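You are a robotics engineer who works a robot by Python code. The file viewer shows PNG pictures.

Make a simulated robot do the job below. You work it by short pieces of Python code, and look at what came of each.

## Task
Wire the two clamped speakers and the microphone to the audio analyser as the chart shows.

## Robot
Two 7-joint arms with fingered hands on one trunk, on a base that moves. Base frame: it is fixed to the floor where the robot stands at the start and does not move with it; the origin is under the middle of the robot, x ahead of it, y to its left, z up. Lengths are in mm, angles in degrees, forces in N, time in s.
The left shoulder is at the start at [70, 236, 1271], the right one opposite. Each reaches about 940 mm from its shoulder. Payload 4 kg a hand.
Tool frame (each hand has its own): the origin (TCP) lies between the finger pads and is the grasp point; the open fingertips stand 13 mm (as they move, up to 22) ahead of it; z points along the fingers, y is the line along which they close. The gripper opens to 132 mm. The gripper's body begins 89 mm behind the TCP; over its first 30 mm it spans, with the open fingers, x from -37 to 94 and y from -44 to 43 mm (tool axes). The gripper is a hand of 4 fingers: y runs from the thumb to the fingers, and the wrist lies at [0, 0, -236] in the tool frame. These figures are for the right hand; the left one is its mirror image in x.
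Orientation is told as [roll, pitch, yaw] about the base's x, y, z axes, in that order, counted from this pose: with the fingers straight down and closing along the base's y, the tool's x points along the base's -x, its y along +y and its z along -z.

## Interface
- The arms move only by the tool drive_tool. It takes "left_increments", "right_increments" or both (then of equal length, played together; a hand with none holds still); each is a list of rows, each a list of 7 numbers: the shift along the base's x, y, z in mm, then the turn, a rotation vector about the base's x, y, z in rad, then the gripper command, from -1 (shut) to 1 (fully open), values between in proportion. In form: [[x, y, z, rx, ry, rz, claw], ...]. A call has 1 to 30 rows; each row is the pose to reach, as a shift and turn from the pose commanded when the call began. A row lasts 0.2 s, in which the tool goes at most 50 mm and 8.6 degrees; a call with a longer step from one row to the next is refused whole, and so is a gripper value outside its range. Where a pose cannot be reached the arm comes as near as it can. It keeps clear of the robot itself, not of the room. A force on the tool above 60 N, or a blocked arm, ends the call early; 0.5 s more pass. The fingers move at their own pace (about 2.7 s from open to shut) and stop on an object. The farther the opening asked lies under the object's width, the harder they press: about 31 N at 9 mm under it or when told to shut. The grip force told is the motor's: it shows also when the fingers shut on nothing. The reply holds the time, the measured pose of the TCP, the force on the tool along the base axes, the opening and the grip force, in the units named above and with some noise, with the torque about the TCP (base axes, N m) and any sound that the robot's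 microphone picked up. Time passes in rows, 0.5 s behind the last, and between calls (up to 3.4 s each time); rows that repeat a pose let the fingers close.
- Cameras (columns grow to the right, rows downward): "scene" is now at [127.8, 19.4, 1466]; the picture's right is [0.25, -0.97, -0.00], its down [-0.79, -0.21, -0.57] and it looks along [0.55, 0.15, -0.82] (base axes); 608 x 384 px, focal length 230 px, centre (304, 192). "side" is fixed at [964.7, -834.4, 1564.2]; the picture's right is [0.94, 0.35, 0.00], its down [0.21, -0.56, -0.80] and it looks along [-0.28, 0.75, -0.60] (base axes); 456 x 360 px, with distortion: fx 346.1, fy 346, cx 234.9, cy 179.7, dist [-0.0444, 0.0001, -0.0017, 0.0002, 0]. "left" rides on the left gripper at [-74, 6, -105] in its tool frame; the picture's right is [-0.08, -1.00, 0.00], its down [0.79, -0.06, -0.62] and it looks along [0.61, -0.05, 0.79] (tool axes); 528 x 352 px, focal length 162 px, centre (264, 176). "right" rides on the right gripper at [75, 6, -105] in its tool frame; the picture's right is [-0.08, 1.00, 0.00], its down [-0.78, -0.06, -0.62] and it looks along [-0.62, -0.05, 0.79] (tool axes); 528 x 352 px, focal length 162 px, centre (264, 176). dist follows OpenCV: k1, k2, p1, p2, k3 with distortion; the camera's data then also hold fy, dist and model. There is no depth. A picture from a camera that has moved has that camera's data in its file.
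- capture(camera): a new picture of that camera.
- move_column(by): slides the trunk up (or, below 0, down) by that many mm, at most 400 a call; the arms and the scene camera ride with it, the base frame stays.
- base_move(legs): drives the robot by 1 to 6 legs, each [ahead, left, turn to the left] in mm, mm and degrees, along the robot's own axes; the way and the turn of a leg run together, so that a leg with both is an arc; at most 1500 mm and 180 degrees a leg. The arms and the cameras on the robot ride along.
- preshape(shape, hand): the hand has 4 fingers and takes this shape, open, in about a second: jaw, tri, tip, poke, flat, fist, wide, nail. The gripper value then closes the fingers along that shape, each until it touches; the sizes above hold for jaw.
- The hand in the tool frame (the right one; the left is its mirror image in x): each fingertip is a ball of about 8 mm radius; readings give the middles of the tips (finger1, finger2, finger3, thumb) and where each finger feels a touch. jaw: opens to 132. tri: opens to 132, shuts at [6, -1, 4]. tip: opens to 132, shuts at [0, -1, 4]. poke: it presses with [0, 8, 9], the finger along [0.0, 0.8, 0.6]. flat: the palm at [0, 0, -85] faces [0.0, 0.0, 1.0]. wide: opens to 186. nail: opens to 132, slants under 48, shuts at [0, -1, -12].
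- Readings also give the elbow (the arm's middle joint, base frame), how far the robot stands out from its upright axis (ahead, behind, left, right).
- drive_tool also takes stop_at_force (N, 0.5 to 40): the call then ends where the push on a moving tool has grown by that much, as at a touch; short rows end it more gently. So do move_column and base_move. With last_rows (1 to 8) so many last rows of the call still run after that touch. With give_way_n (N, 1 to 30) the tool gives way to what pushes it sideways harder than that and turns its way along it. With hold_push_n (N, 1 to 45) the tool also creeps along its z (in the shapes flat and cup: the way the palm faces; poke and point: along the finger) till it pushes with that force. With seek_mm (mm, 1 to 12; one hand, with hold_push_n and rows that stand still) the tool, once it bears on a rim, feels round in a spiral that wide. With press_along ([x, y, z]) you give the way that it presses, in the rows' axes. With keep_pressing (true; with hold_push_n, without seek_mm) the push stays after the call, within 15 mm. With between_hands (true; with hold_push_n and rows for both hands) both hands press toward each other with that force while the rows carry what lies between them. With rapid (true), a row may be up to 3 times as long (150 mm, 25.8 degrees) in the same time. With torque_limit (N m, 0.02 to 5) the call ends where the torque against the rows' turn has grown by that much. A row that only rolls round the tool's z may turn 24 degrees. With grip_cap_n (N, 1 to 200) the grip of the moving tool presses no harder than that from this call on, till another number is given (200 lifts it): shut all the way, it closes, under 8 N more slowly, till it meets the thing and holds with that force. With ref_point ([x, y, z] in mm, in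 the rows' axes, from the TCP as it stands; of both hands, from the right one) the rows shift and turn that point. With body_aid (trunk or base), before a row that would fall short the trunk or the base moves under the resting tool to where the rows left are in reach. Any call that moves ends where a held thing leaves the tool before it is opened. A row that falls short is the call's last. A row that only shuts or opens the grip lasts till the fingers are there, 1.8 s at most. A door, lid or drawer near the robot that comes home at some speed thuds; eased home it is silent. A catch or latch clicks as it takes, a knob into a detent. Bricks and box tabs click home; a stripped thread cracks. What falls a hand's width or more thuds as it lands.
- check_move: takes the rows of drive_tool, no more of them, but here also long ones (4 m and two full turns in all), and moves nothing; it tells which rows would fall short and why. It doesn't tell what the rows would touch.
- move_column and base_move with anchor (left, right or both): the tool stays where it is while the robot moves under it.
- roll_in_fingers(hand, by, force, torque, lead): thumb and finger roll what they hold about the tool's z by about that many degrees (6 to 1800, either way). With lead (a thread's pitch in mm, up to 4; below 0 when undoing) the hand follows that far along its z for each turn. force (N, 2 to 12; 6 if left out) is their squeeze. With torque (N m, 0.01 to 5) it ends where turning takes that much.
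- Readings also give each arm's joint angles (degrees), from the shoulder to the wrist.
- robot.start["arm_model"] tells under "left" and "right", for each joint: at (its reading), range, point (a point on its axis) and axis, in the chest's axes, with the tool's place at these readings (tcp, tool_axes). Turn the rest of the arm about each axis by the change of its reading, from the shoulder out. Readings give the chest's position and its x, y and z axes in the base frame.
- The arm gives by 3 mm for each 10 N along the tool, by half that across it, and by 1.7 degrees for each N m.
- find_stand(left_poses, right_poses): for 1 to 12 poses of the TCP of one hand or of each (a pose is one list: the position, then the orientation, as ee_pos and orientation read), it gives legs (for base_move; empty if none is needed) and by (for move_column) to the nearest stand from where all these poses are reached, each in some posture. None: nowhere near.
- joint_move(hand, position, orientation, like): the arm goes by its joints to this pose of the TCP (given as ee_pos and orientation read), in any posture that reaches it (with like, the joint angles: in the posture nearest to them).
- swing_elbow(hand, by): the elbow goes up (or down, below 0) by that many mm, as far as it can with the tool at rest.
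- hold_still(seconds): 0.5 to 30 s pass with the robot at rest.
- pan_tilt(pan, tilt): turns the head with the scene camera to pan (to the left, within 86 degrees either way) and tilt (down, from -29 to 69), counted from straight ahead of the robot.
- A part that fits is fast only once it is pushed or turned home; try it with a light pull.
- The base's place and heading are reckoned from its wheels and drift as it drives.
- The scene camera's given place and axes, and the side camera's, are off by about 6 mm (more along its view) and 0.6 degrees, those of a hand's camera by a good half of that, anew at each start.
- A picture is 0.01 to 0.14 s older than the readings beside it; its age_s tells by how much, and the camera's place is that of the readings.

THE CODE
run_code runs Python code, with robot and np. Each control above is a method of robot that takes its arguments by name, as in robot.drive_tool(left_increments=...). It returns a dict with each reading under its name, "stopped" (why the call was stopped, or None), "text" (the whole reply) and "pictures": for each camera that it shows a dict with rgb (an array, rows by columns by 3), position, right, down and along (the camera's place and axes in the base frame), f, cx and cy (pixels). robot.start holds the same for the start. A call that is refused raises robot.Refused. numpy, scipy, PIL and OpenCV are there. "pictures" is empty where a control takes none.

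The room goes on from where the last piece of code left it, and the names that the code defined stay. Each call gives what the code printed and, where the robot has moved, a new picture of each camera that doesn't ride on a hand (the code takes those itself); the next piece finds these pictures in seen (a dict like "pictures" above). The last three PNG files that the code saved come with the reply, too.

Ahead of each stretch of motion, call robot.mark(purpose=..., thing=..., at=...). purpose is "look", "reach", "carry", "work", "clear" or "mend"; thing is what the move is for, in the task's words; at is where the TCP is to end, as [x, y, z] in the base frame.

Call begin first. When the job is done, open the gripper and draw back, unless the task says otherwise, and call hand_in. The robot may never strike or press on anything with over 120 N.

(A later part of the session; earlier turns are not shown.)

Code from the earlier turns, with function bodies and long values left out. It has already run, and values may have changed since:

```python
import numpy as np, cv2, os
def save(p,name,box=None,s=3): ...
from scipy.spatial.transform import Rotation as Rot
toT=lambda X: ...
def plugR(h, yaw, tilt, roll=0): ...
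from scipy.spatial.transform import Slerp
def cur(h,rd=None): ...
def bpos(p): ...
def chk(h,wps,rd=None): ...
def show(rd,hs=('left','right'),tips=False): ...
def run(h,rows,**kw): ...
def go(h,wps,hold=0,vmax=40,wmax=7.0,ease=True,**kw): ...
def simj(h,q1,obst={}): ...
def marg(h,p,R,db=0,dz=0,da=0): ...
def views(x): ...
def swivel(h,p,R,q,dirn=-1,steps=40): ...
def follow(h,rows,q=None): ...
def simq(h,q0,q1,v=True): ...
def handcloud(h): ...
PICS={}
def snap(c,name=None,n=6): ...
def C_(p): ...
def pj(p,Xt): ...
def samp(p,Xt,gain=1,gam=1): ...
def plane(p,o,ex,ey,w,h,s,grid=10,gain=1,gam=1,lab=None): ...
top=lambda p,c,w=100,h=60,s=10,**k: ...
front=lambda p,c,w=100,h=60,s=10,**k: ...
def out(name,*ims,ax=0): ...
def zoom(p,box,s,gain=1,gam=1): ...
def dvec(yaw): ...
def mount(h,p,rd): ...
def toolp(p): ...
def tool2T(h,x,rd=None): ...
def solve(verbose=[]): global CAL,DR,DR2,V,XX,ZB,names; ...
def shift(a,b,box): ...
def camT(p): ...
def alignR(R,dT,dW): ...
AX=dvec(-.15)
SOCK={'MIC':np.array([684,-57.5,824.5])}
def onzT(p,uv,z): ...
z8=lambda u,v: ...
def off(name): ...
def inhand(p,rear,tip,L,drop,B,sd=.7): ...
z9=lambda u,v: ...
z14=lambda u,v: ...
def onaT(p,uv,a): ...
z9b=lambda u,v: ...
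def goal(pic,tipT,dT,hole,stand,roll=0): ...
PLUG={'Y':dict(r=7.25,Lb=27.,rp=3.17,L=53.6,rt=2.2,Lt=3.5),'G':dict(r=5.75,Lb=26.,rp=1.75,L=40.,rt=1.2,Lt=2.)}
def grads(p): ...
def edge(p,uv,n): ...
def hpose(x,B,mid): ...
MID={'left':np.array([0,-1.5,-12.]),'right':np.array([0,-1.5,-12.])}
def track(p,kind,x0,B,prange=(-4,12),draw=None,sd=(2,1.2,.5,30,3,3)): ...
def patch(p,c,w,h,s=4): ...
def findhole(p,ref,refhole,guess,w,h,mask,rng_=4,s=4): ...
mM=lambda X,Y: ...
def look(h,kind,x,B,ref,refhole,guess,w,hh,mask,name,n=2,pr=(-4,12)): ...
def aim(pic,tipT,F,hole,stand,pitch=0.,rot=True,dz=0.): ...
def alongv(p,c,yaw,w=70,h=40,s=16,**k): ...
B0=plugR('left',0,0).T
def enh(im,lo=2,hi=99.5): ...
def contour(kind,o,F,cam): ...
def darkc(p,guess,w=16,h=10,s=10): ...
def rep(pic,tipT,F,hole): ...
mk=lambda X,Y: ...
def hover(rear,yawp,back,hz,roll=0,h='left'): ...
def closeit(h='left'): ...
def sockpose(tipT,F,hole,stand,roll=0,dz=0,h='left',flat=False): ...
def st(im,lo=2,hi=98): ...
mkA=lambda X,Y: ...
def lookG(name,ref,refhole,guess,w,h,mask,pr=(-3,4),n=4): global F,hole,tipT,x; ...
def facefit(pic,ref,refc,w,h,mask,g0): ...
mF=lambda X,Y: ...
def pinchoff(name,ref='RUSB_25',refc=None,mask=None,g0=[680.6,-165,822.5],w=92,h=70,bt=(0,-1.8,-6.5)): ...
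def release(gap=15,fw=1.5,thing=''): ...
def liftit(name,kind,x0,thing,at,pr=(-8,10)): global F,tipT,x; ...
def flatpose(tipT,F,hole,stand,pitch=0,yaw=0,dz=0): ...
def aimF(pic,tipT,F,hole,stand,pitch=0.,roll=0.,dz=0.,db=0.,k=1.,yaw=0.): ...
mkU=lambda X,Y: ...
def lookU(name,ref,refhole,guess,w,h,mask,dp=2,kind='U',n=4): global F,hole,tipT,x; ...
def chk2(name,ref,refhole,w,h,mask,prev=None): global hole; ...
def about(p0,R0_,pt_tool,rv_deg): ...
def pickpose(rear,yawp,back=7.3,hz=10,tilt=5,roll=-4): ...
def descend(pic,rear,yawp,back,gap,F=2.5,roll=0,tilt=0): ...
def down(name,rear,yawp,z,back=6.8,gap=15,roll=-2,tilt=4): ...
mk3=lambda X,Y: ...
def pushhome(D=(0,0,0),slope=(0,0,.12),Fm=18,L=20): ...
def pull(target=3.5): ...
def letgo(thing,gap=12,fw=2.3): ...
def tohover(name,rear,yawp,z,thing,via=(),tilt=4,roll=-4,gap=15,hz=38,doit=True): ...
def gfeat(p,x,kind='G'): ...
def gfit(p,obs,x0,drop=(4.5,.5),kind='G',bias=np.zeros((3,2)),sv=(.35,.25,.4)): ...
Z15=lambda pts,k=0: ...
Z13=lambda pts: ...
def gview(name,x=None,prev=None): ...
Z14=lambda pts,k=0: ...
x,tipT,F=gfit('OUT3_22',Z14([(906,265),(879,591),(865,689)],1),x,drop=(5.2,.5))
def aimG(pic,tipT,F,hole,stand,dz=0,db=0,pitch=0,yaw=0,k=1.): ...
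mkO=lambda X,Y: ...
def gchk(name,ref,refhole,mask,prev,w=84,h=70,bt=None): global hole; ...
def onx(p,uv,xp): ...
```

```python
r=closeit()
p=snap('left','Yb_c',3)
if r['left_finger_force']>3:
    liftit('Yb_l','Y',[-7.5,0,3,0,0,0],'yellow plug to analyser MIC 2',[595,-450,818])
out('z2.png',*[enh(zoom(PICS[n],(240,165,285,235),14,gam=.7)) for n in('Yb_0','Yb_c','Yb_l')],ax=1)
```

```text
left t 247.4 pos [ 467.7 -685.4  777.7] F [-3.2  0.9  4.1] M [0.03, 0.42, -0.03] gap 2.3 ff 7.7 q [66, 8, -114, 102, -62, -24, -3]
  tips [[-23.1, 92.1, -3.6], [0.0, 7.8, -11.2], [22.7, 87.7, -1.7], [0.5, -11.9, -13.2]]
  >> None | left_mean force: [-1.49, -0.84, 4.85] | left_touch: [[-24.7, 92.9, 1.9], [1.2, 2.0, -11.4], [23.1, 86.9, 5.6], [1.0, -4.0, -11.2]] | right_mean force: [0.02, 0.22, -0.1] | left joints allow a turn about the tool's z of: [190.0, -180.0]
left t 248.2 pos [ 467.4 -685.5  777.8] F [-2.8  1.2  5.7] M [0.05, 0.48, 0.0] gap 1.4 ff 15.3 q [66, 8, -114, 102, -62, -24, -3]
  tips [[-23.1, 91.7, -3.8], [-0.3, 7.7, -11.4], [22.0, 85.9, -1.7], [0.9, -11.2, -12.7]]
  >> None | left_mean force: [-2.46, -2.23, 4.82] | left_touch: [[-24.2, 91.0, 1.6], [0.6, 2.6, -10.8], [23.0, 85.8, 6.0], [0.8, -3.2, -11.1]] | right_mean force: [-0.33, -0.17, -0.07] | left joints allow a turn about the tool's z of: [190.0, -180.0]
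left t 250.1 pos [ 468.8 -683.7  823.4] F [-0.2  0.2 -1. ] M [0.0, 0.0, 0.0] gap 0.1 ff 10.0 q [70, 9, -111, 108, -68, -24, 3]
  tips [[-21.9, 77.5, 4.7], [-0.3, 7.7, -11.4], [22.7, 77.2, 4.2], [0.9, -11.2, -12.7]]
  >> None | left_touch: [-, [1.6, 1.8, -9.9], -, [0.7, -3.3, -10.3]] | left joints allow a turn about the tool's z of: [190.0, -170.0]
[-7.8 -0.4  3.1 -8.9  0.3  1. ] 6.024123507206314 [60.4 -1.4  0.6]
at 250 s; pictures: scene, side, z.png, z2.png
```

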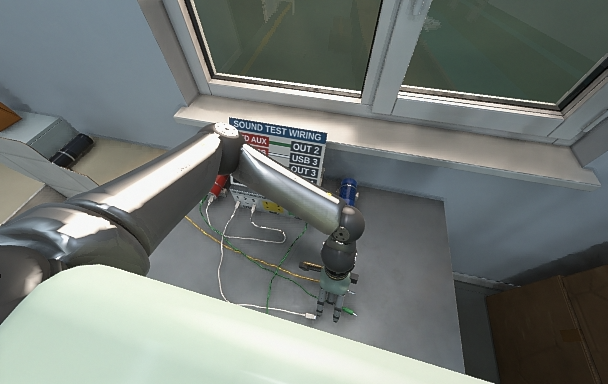

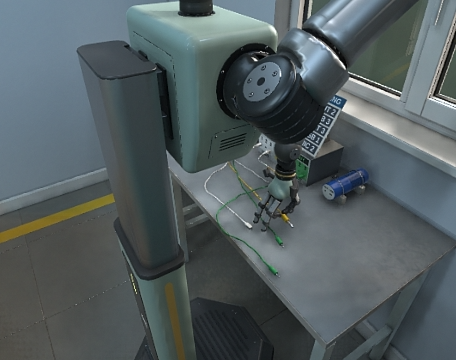

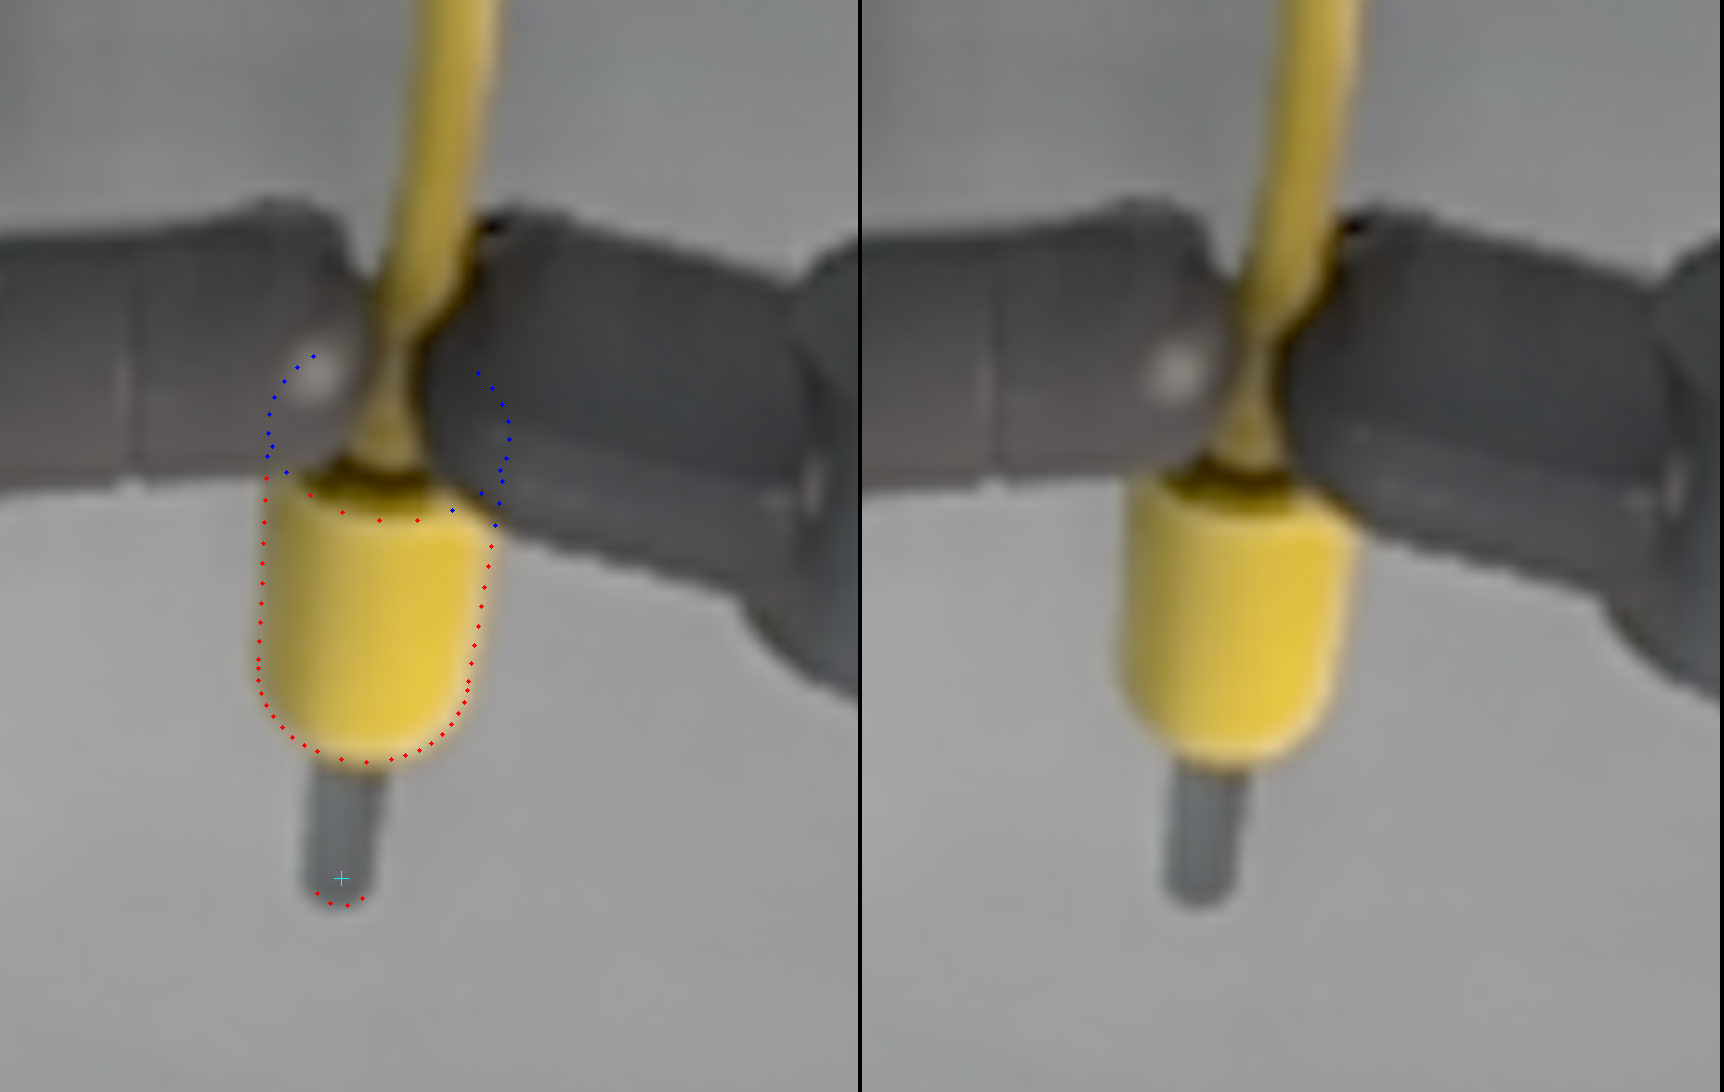

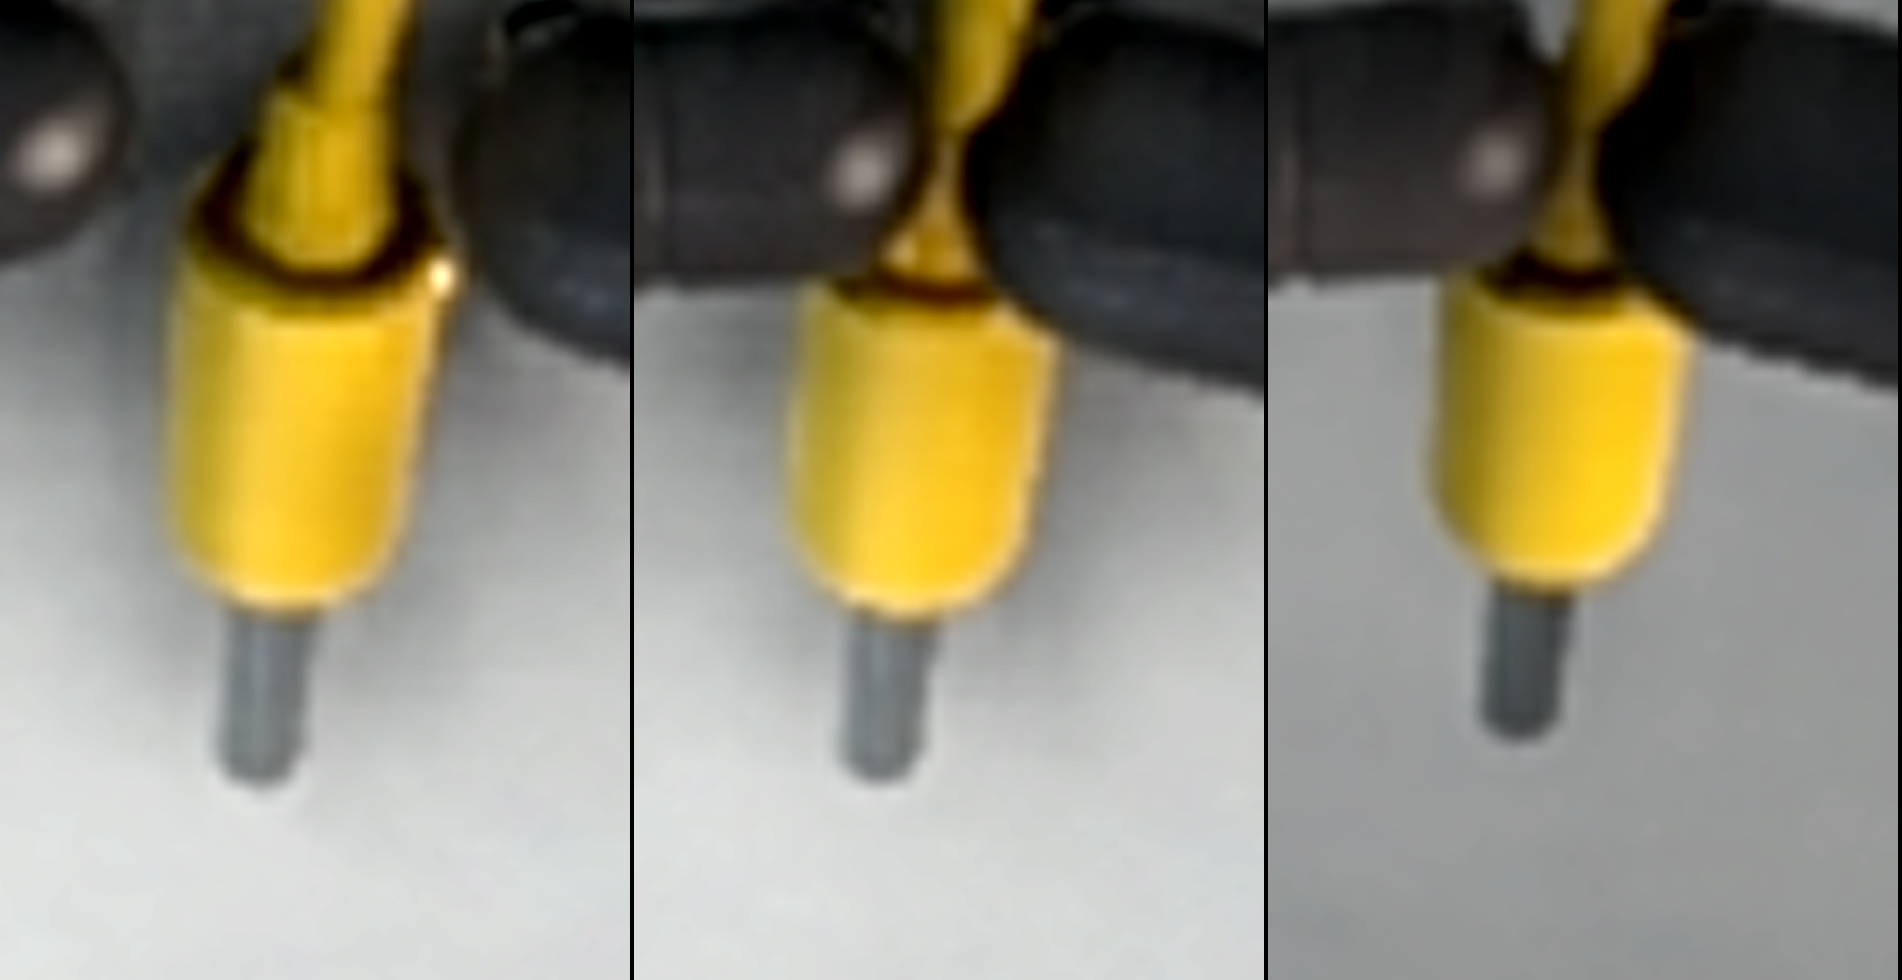

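```python
print('check on the lying plug',track('Yb_0','Y',[-7.4,0,2.75,-5,0,0],B0,prange=(-3,3),sd=(2,2,.3,30,3,3))[0])
gfit('Yb_0',Z14([(315,318),(287,612),(259,787)]),[-7,0,3,-5,0],drop=(2.75,.3),kind='Y')
gfit('Yb_l',Z14([(1568,310),(1545,588),(1519,743)],2),[-7,0,3,-5,0],drop=(2.9,.3),kind='Y')
p0,R0_=cur('left')
R_=alignR(plugR('left',0,0,-15),F[:,0],dvec(-.5));Ps=SOCK['MIC2']-AX*24+[0,0,2.5]-R_@tipT;Rs_=R_
Rm=Slerp([0,1],Rot.from_matrix([R0_,Rs_]))([.35,.9,1]).as_matrix()
wps=[(np.array([478,-612,866.]),Rm[0],-1),(np.array([505,-495,868.]),Rm[1],-1),(Ps+[-40,-4,22],Rm[2],-1),(Ps,Rs_,-1)]
print(Ps,Rs_.round(2).tolist());t=chk('left',[(w[0],w[1]) for w in wps]+[(Ps+AX*52,Rs_)]);print(t)
if t.startswith('every'):
    robot.mark(purpose='carry',thing='yellow plug to analyser MIC 2',at=bpos(Ps))
    r=go('left',wps,vmax=28,wmax=6,hold=1);show(r,['left'],True);print(toT(np.array(r['left_elbow'])))
    p=snap('left','MIC2_22',4)
    x,tipT,F,sc=track(p,'Y',x,B0,prange=(-8,10),draw=1,sd=(1,1,.3,30,3,3));print(x,sc,tipT)
    hole,ang,sz=darkc(p,SOCK['MIC2'],13,13);print(hole,sz);rep('MIC2_22',tipT,F,hole)
    out('z.png',p['ov'],zoom(p,(232,148,298,232),13,gam=.6),ax=1);save(p,'l.png',s=2)
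```

```text
check on the lying plug [-7.9 -0.1  2.8 -6.1  0.6 -0.2]
gfit [-6.9, 0.7, 2.7, -4.3, -0.1, 0.0] res [0.4, -1.1, 0.7, 0.2, -0.4, 0.3, -0.0]
gfit [-6.6, -0.2, 2.9, -7.2, 0.1, 0.0] res [0.4, -1.2, 0.8, 0.4, -0.7, 0.6, -0.0]
[ 596.8 -453.1  818.8] [[0.99, -0.01, 0.15], [0.03, -0.97, -0.26], [0.15, 0.26, -0.95]]
every row is in reach
left fingertips at the last pose, as now bent (base frame): [[802.0, 178.0, 830.0], [757.0, 239.0, 830.0], [828.0, 215.0, 837.0], [743.0, 249.0, 827.0]]
left t 254.6 pos [ 598.2 -455.5  819.5] F [-0.7 -0.  -1.3] M [0.02, 0.04, 0.03] gap 0.0 ff 10.3 q [63, 59, -102, 114, -43, -22, 44]
  tips [[-21.9, 77.5, 4.7], [-0.3, 7.7, -11.4], [22.7, 77.2, 4.2], [0.9, -11.2, -12.7]]
  >> None | left_touch: [-, [-0.6, 1.9, -11.2], -, [0.4, -4.0, -10.4]] | left joints allow a turn about the tool's z of: [230.0, -130.0]
[ 436.8 -141.8 1244.5]
[-7.4 -0.5  3.2 -9.9  1.1  0.9] 4.767789313131454 [59.9 -2.1  1.7]
[ 680.6 -450.4  826.1] (6.6, 6.3)
MIC2_22 tip-hole [-24.5, -0.39, 1.97] yaw 0.2 pitch -1.0 roll -14.7
at 255 s; pictures: scene, side, z.png, l.png
```

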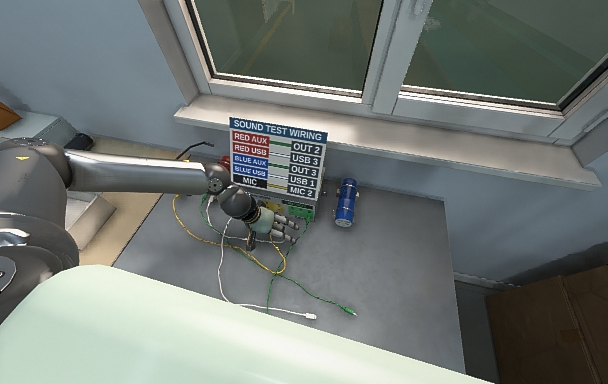

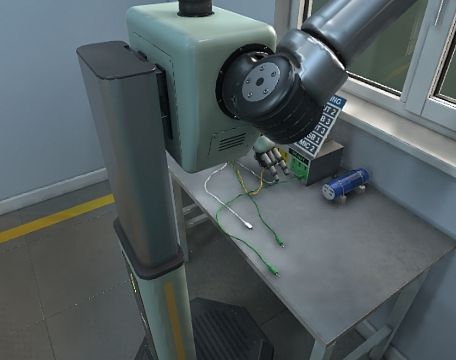

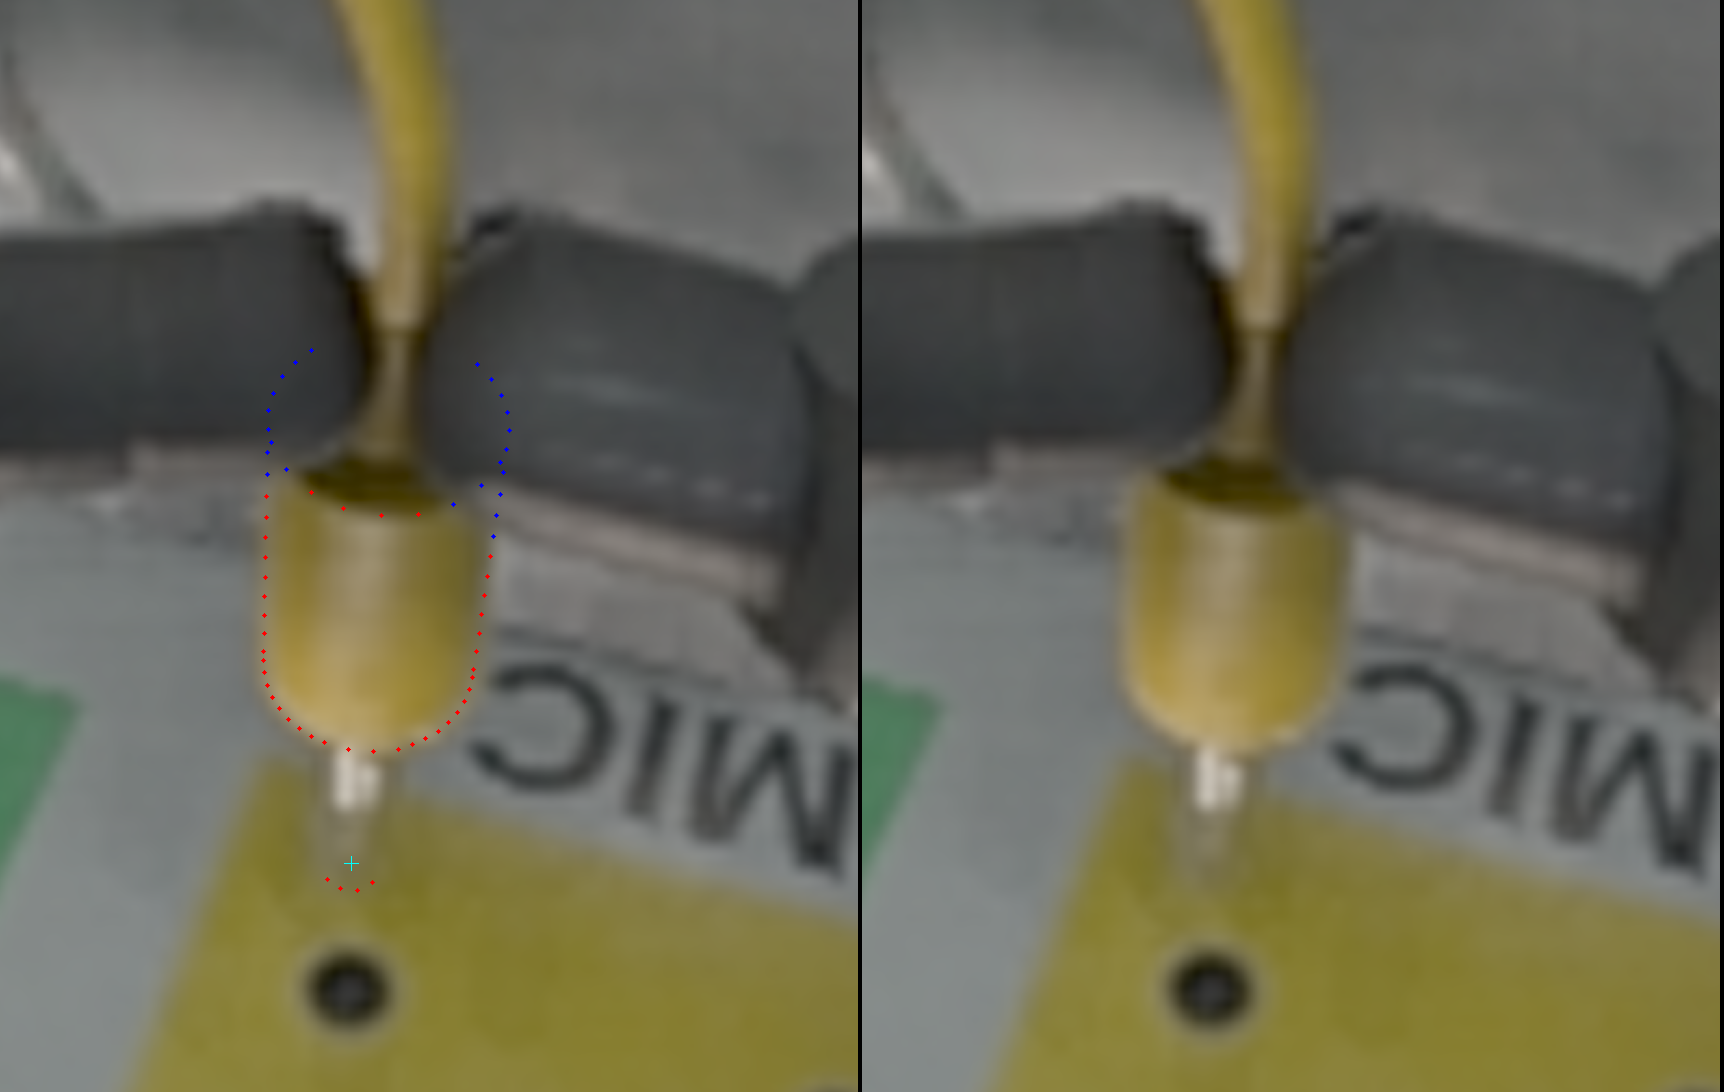

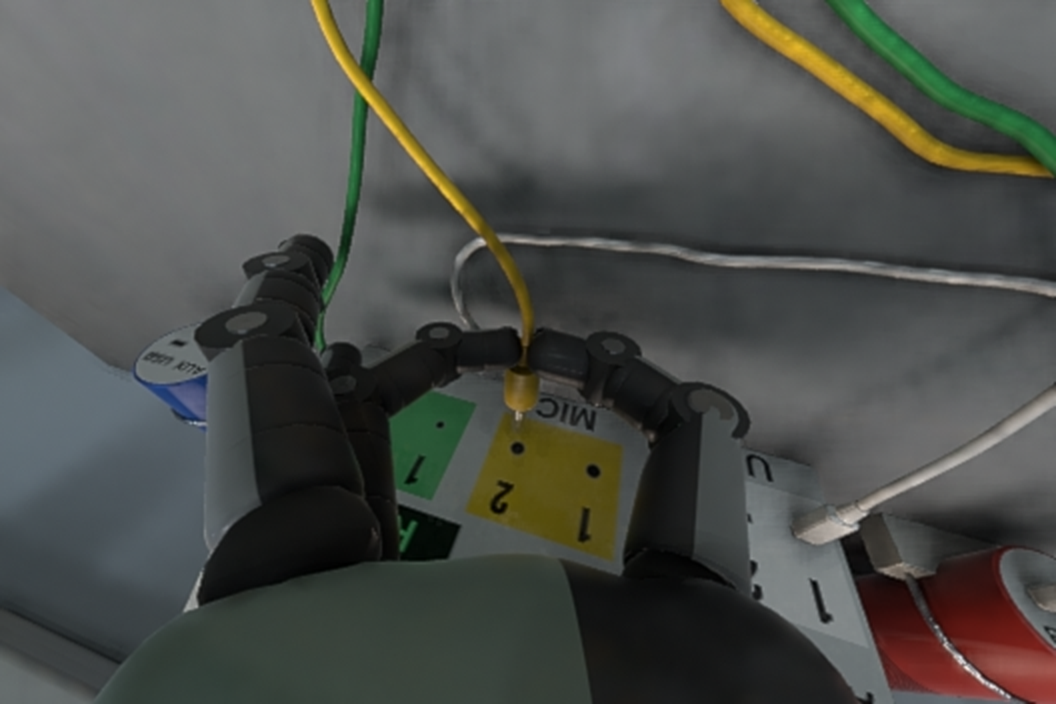

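```python
hM2=hole.copy()
def setx(v,kind):
    global x,tipT,F
    x=np.array(v,float);o_,F=hpose(x,B0,MID['left']);tipT=o_+PLUG[kind]['L']*F[:,0]
setx([-7.0,-.5,3.1,-9.1,1.1,0],'Y');rep('MIC2_22',tipT,F,hole)
P,R=aimG('MIC2_22',tipT,F,hole,4.5,k=0,dz=.3)
r=go('left',[(P,R,-1)],vmax=8,wmax=3,hold=1);show(r,['left'])
mkM=lambda X,Y:((Y>6)|((abs(X)>11)&(Y>-8)))&(X>-40)&(X<24)
def lookY(name,prev=None):
    global hole
    p=snap('left',name,4);x1,t1,F1,sc=track(p,'Y',x+[-.4,0,0,-.8,0,0],B0,prange=(-3,3),draw=1,sd=(1,1,.3,30,3,3));print(x1,sc)
    hole,cs=findhole(name,'MIC2_22',hM2,hM2,84,70,mkM);pt,Rt=toolp(p);o,F_=hpose(x,B0,MID['left']);b=pt+Rt@(o+x[0]*F_[:,0])
    print(hole,round(cs,2),'pinch-hole',(b-hole).round(1).tolist());rep(name,tipT,F,hole);rep(name,t1,F1,hole)
    out('z.png',p['ov'],enh(zoom(p,(232,148,298,232),13,gam=.7)),ax=1)
lookY('MIC2_4')
```

```text
MIC2_22 tip-hole [-24.94, -0.13, 2.89] yaw 0.4 pitch -0.2 roll -15.6
shift [20.44, 0.15, -2.59] turn [0.0, 0.0, 0.0] tool pitch 8.9 yaw 1.6
left t 256.0 pos [ 619.2 -454.4  815.9] F [-0.5 -0.2  0.2] M [-0.01, -0.02, 0.04] gap 0.0 ff 9.5 q [64, 57, -101, 110, -44, -20, 43]
  >> None | left_touch: [-, [-0.4, 2.2, -9.4], -, [1.4, -3.6, -9.8]] | left joints allow a turn about the tool's z of: [230.0, -130.0]
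[-7.2 -0.3  3.1 -9.3  1.   0.1] 4.724621582048601
[ 680.6 -450.3  824.8] 0.91 pinch-hole [-64.8, 0.9, 0.1]
MIC2_4 tip-hole [-4.38, 1.11, -0.07] yaw 0.4 pitch -0.2 roll -15.5
MIC2_4 tip-hole [-4.12, 1.16, -0.38] yaw 0.2 pitch -0.4 roll -15.3
at 256 s; pictures: scene, side, z.png
```

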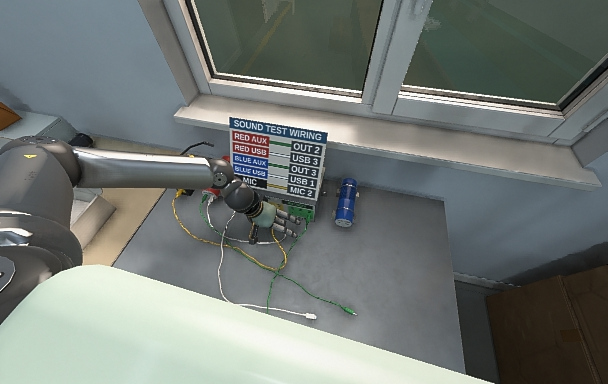

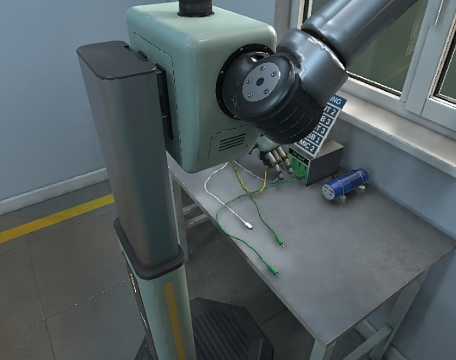

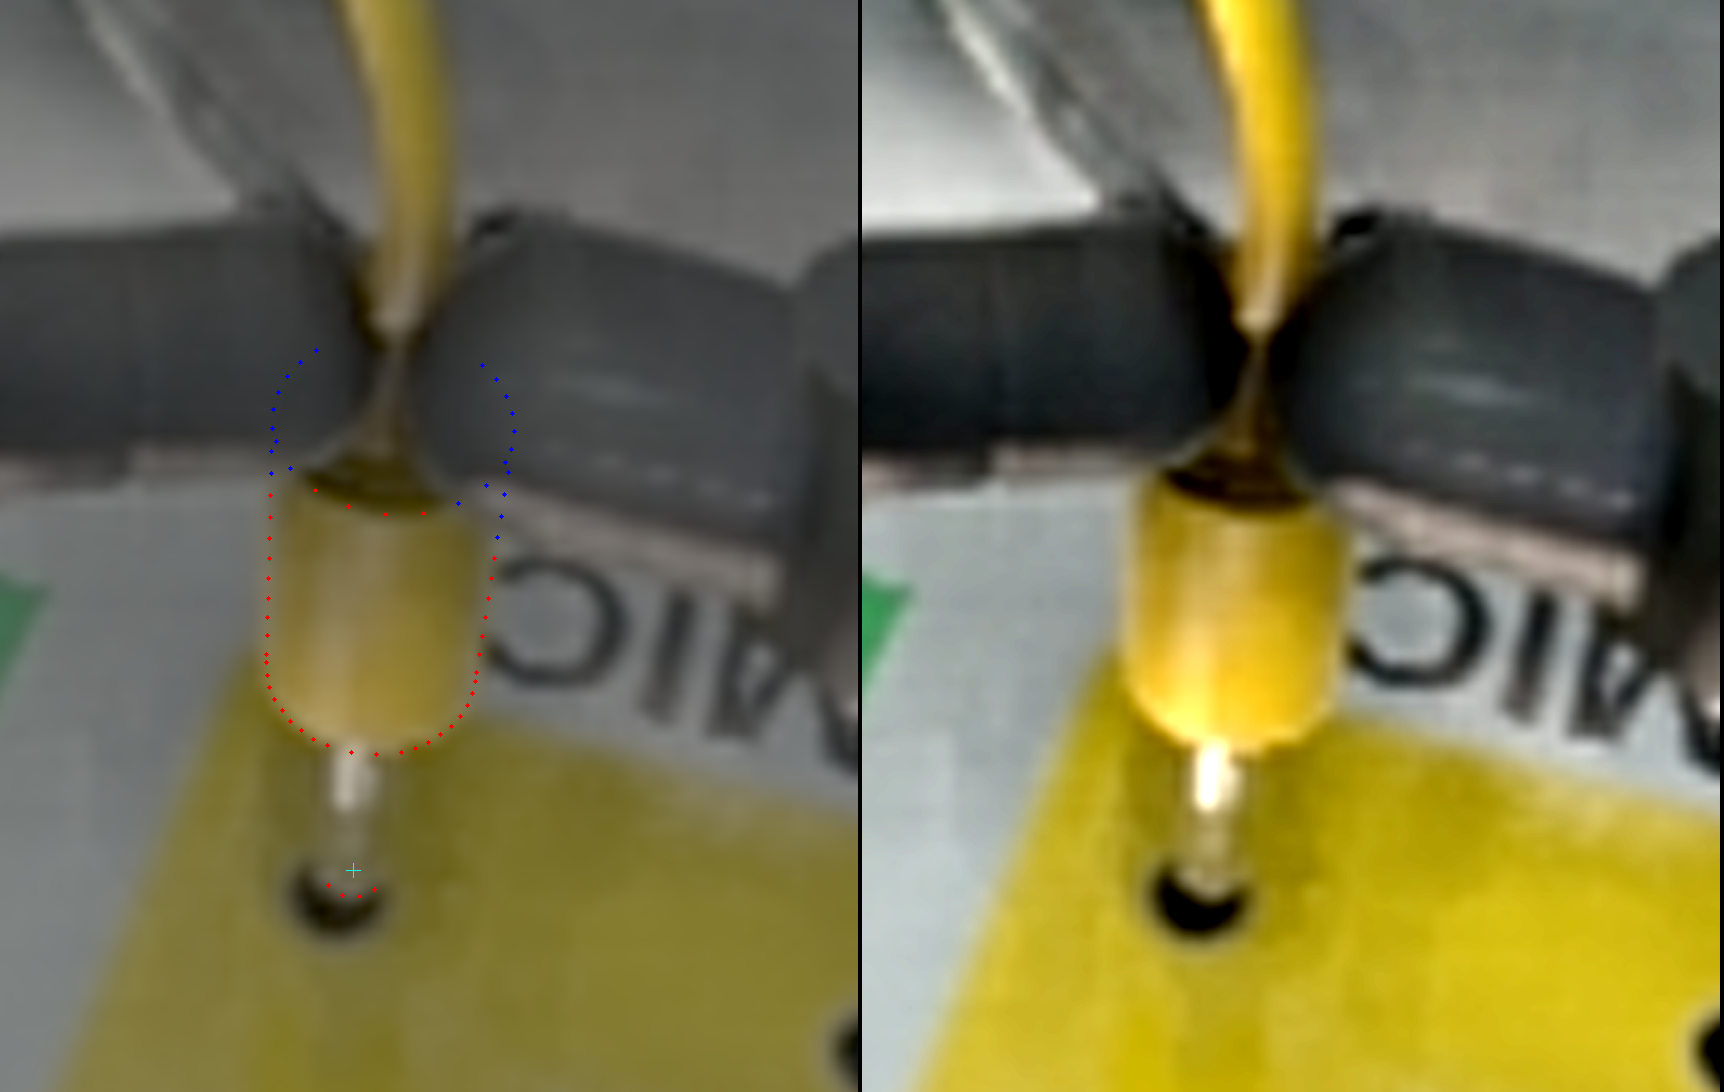

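```python
p0,R0_=cur('left')
robot.mark(purpose='work',thing='yellow plug into analyser MIC 2',at=bpos(p0+AX*32))
rows=[(p0+np.array([0,-1.1,0.])+AX*s,R0_,-1) for s in (1.2,2.5,3.7,5,6.2,7.5,9,11,13.5,16,19,22,25)]
r=run('left',rows,stop_at_force=3);show(r,['left'])
lookY('MIC2_1')
```

```text
left t 258.8 pos [ 631.6 -454.4  815. ] F [-0.4 -0.   0.6] M [-0.02, 0.02, 0.02] gap 0.3 ff 13.3 q [65, 56, -102, 108, -44, -19, 43]
  >> stopped in row 11 (left hand): the force on the tool changed by as much as was asked; the commanded pose now lies on the row's line, as far along as the tool got | left_touch: [-, [-0.2, 1.1, -8.5], -, [1.4, -4.8, -10.1]] | left joints allow a turn about the tool's z of: [230.0, -130.0] | stopped in row 11 (left hand): the force on the tool changed by as much as was asked; the commanded pose now lies on the row's line, as far along as the tool got
[-7.2 -0.2  3.1 -7.3  0.9  0.6] 4.126592198254754
[ 680.6 -450.5  823.5] 0.88 pinch-hole [-52.6, -0.5, -0.0]
MIC2_1 tip-hole [7.75, -0.28, -0.28] yaw 0.4 pitch -0.2 roll -15.4
MIC2_1 tip-hole [7.91, 0.33, 1.46] yaw 0.7 pitch 1.5 roll -14.8
at 259 s; pictures: scene, side, z.png
```

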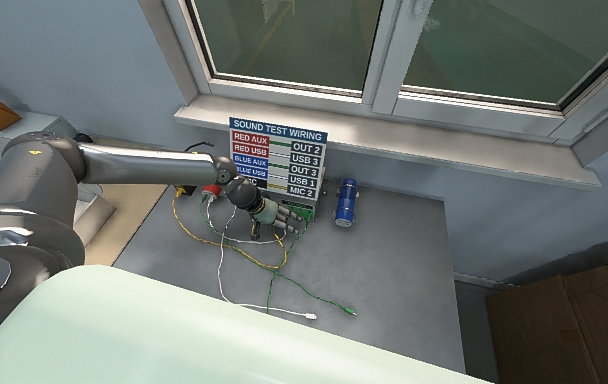

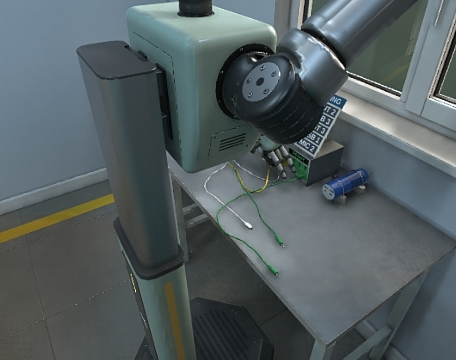

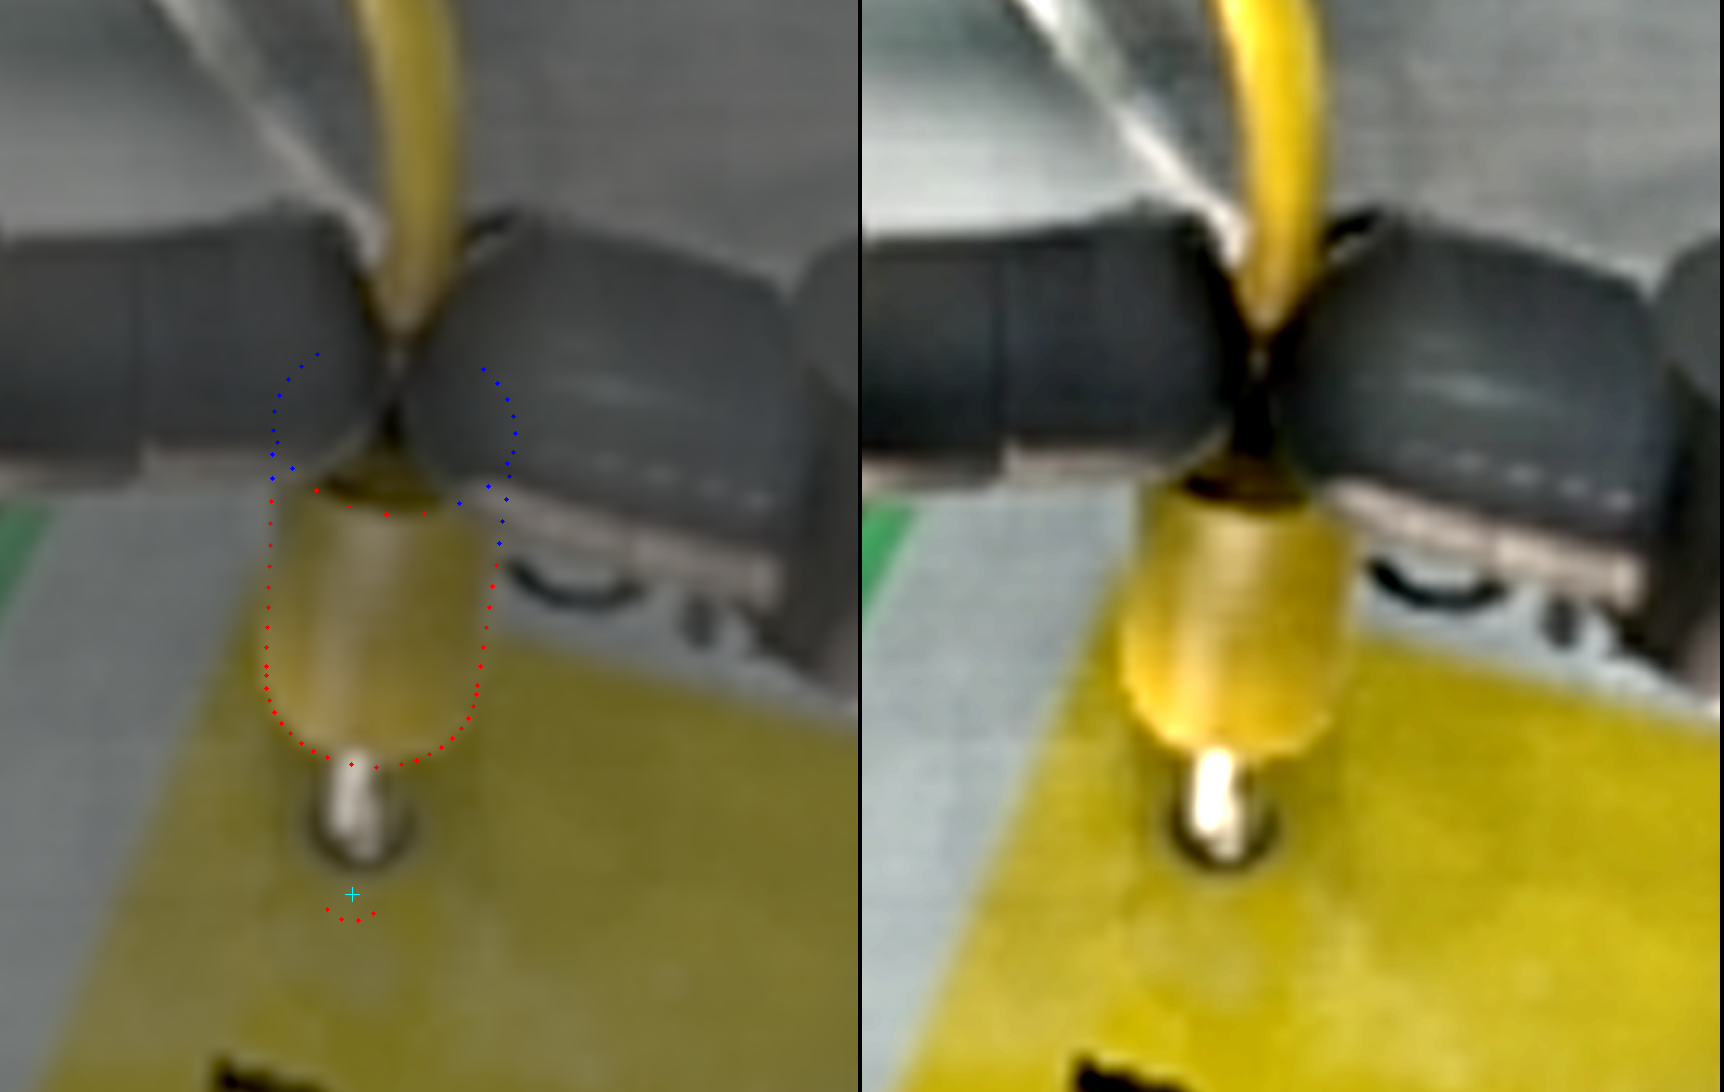

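```python
r=pushhome(D=(0,.2,.3),slope=(0,0,.055),Fm=18,L=34)
lookY('MIC2_h')
```

```text
left t 261.6 pos [ 639.1 -454.5  815.4] F [-3.7 -0.8  1.7] M [0.01, -0.03, 0.02] gap 1.4 ff 13.1 q [66, 55, -102, 106, -45, -18, 43]
  >> stopped in row 11 (left hand): the force on the tool changed by as much as was asked; the commanded pose now lies on the row's line, as far along as the tool got | left_touch: [-, [-0.8, 1.8, -8.4], -, [1.2, -3.5, -10.4]] | left joints allow a turn about the tool's z of: [230.0, -130.0] | stopped in row 11 (left hand): the force on the tool changed by as much as was asked; the commanded pose now lies on the row's line, as far along as the tool got
[-7.  -0.7  3.1 -7.2  0.8 -0.9] 3.7861164722626297
[ 680.6 -450.6  826.2] 0.88 pinch-hole [-43.3, 0.2, -0.6]
MIC2_h tip-hole [17.06, 0.34, -1.29] yaw 0.3 pitch -0.6 roll -14.9
MIC2_h tip-hole [17.08, 0.38, 0.82] yaw 0.5 pitch 1.3 roll -15.8
at 262 s; pictures: scene, side, z.png
```

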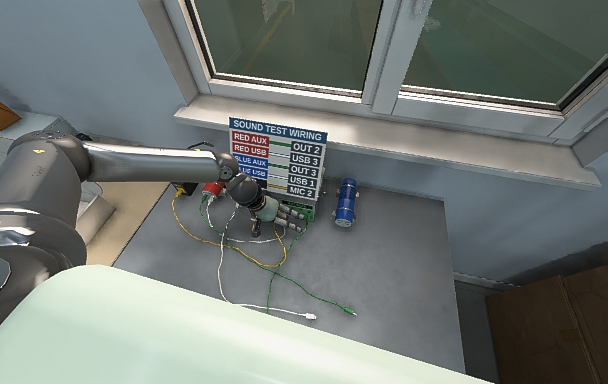

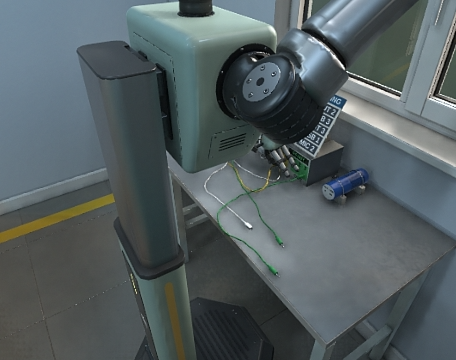

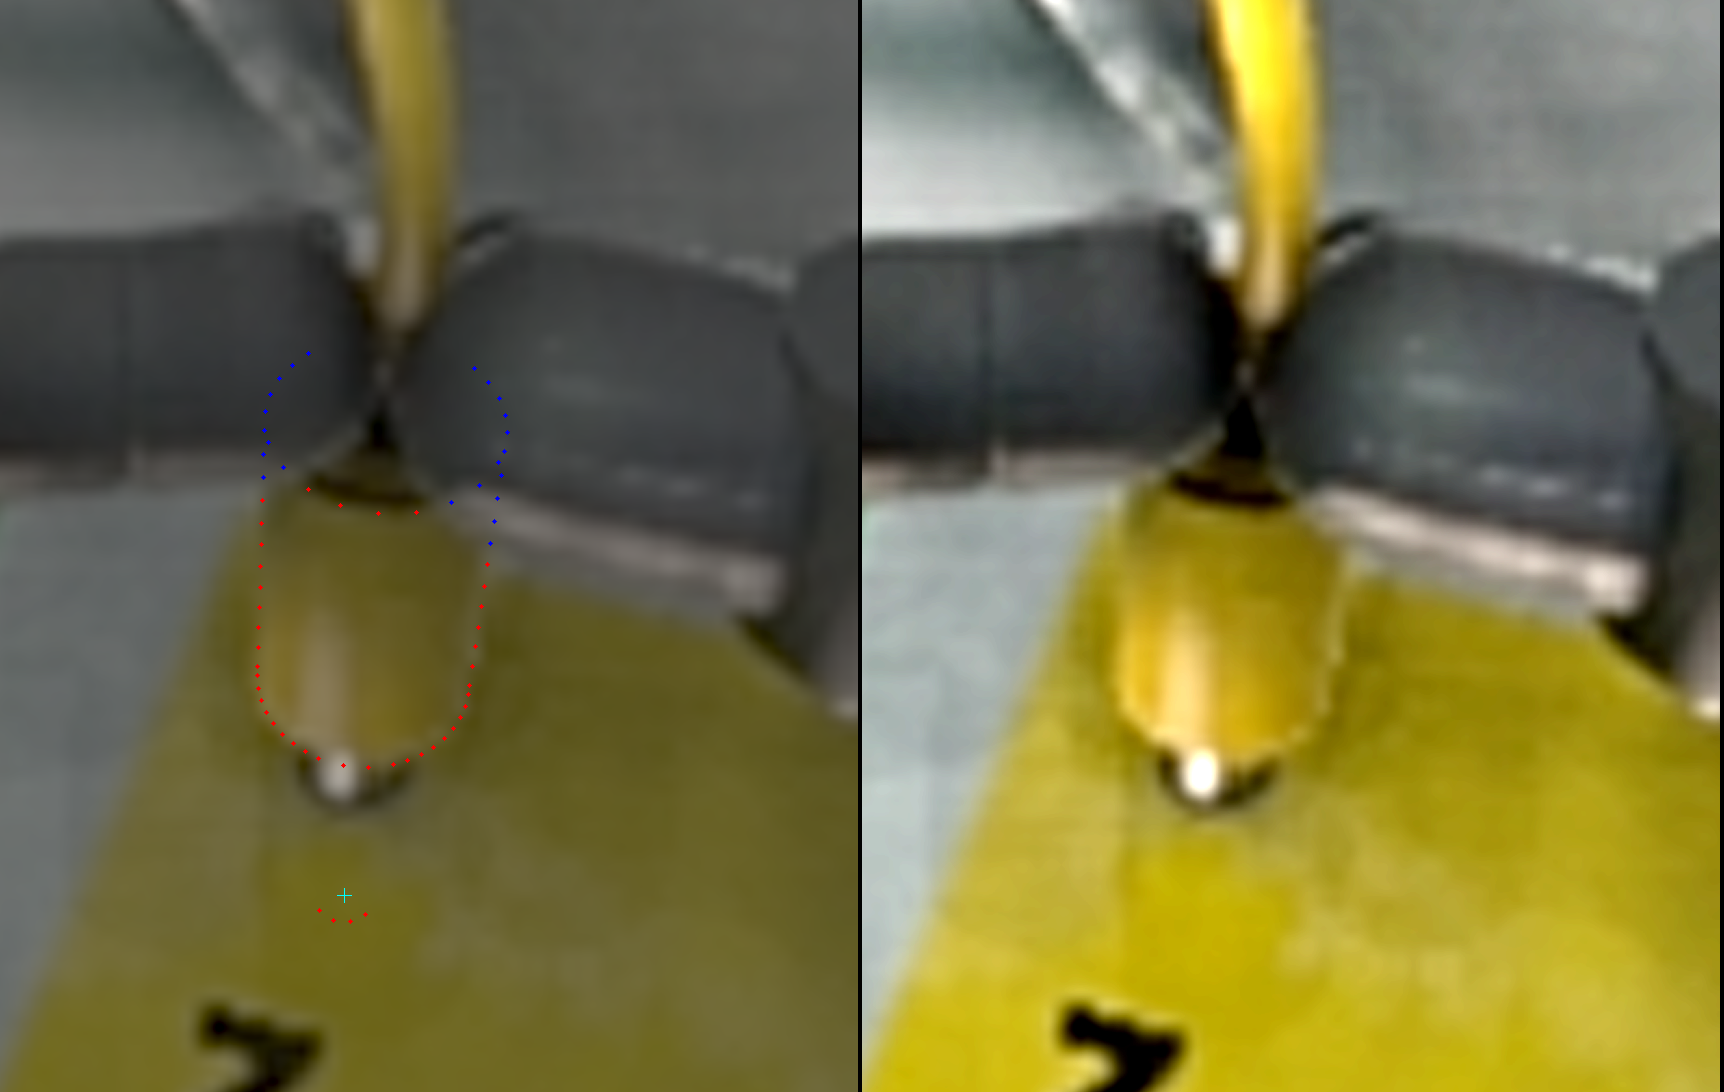

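```python
p0,R0_=cur('left')
r=run('left',[(p0-AX*1.5+[0,-.5,1.6],R0_,-1)]);show(r,['left'])
r=pushhome(slope=(0,0,.12),Fm=19,L=26)
lookY('MIC2_i')
```

```text
left t 262.2 pos [ 640.3 -455.6  817.5] F [0.5 0.8 0.8] M [-0.03, 0.0, 0.02] gap 0.0 ff 4.9 q [66, 55, -102, 107, -45, -18, 44]
  >> None | left_touch: [-, [-0.5, 1.5, -7.9], -, [1.4, -4.0, -9.4]] | left joints allow a turn about the tool's z of: [230.0, -130.0]
left t 265.6 pos [ 651.  -454.6  817.1] F [-4.9  1.5 -0.1] M [-0.04, -0.04, 0.03] gap 0.2 ff 4.9 q [66, 54, -100, 104, -46, -17, 43]
  >> stopped in row 13 (left hand): the force on the tool changed by as much as was asked; the commanded pose now lies on the row's line, as far along as the tool got | left_touch: [-, [0.3, 0.7, -9.7], -, [2.4, -4.2, -8.3]] | left joints allow a turn about the tool's z of: [230.0, -140.0] | heard: snap | stopped in row 13 (left hand): the force on the tool changed by as much as was asked; the commanded pose now lies on the row's line, as far along as the tool got
[ -6.9   0.3   3.2 -10.2   1.1   0.6] 2.7227958539788966
[ 680.6 -451.2  825.8] 0.84 pinch-hole [-32.2, -0.6, 1.7]
MIC2_i tip-hole [28.18, -0.37, 0.89] yaw 0.4 pitch -0.8 roll -15.0
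MIC2_i tip-hole [28.12, 0.13, -0.49] yaw 0.1 pitch -1.8 roll -14.4
at 266 s; pictures: scene, side, z.png
```

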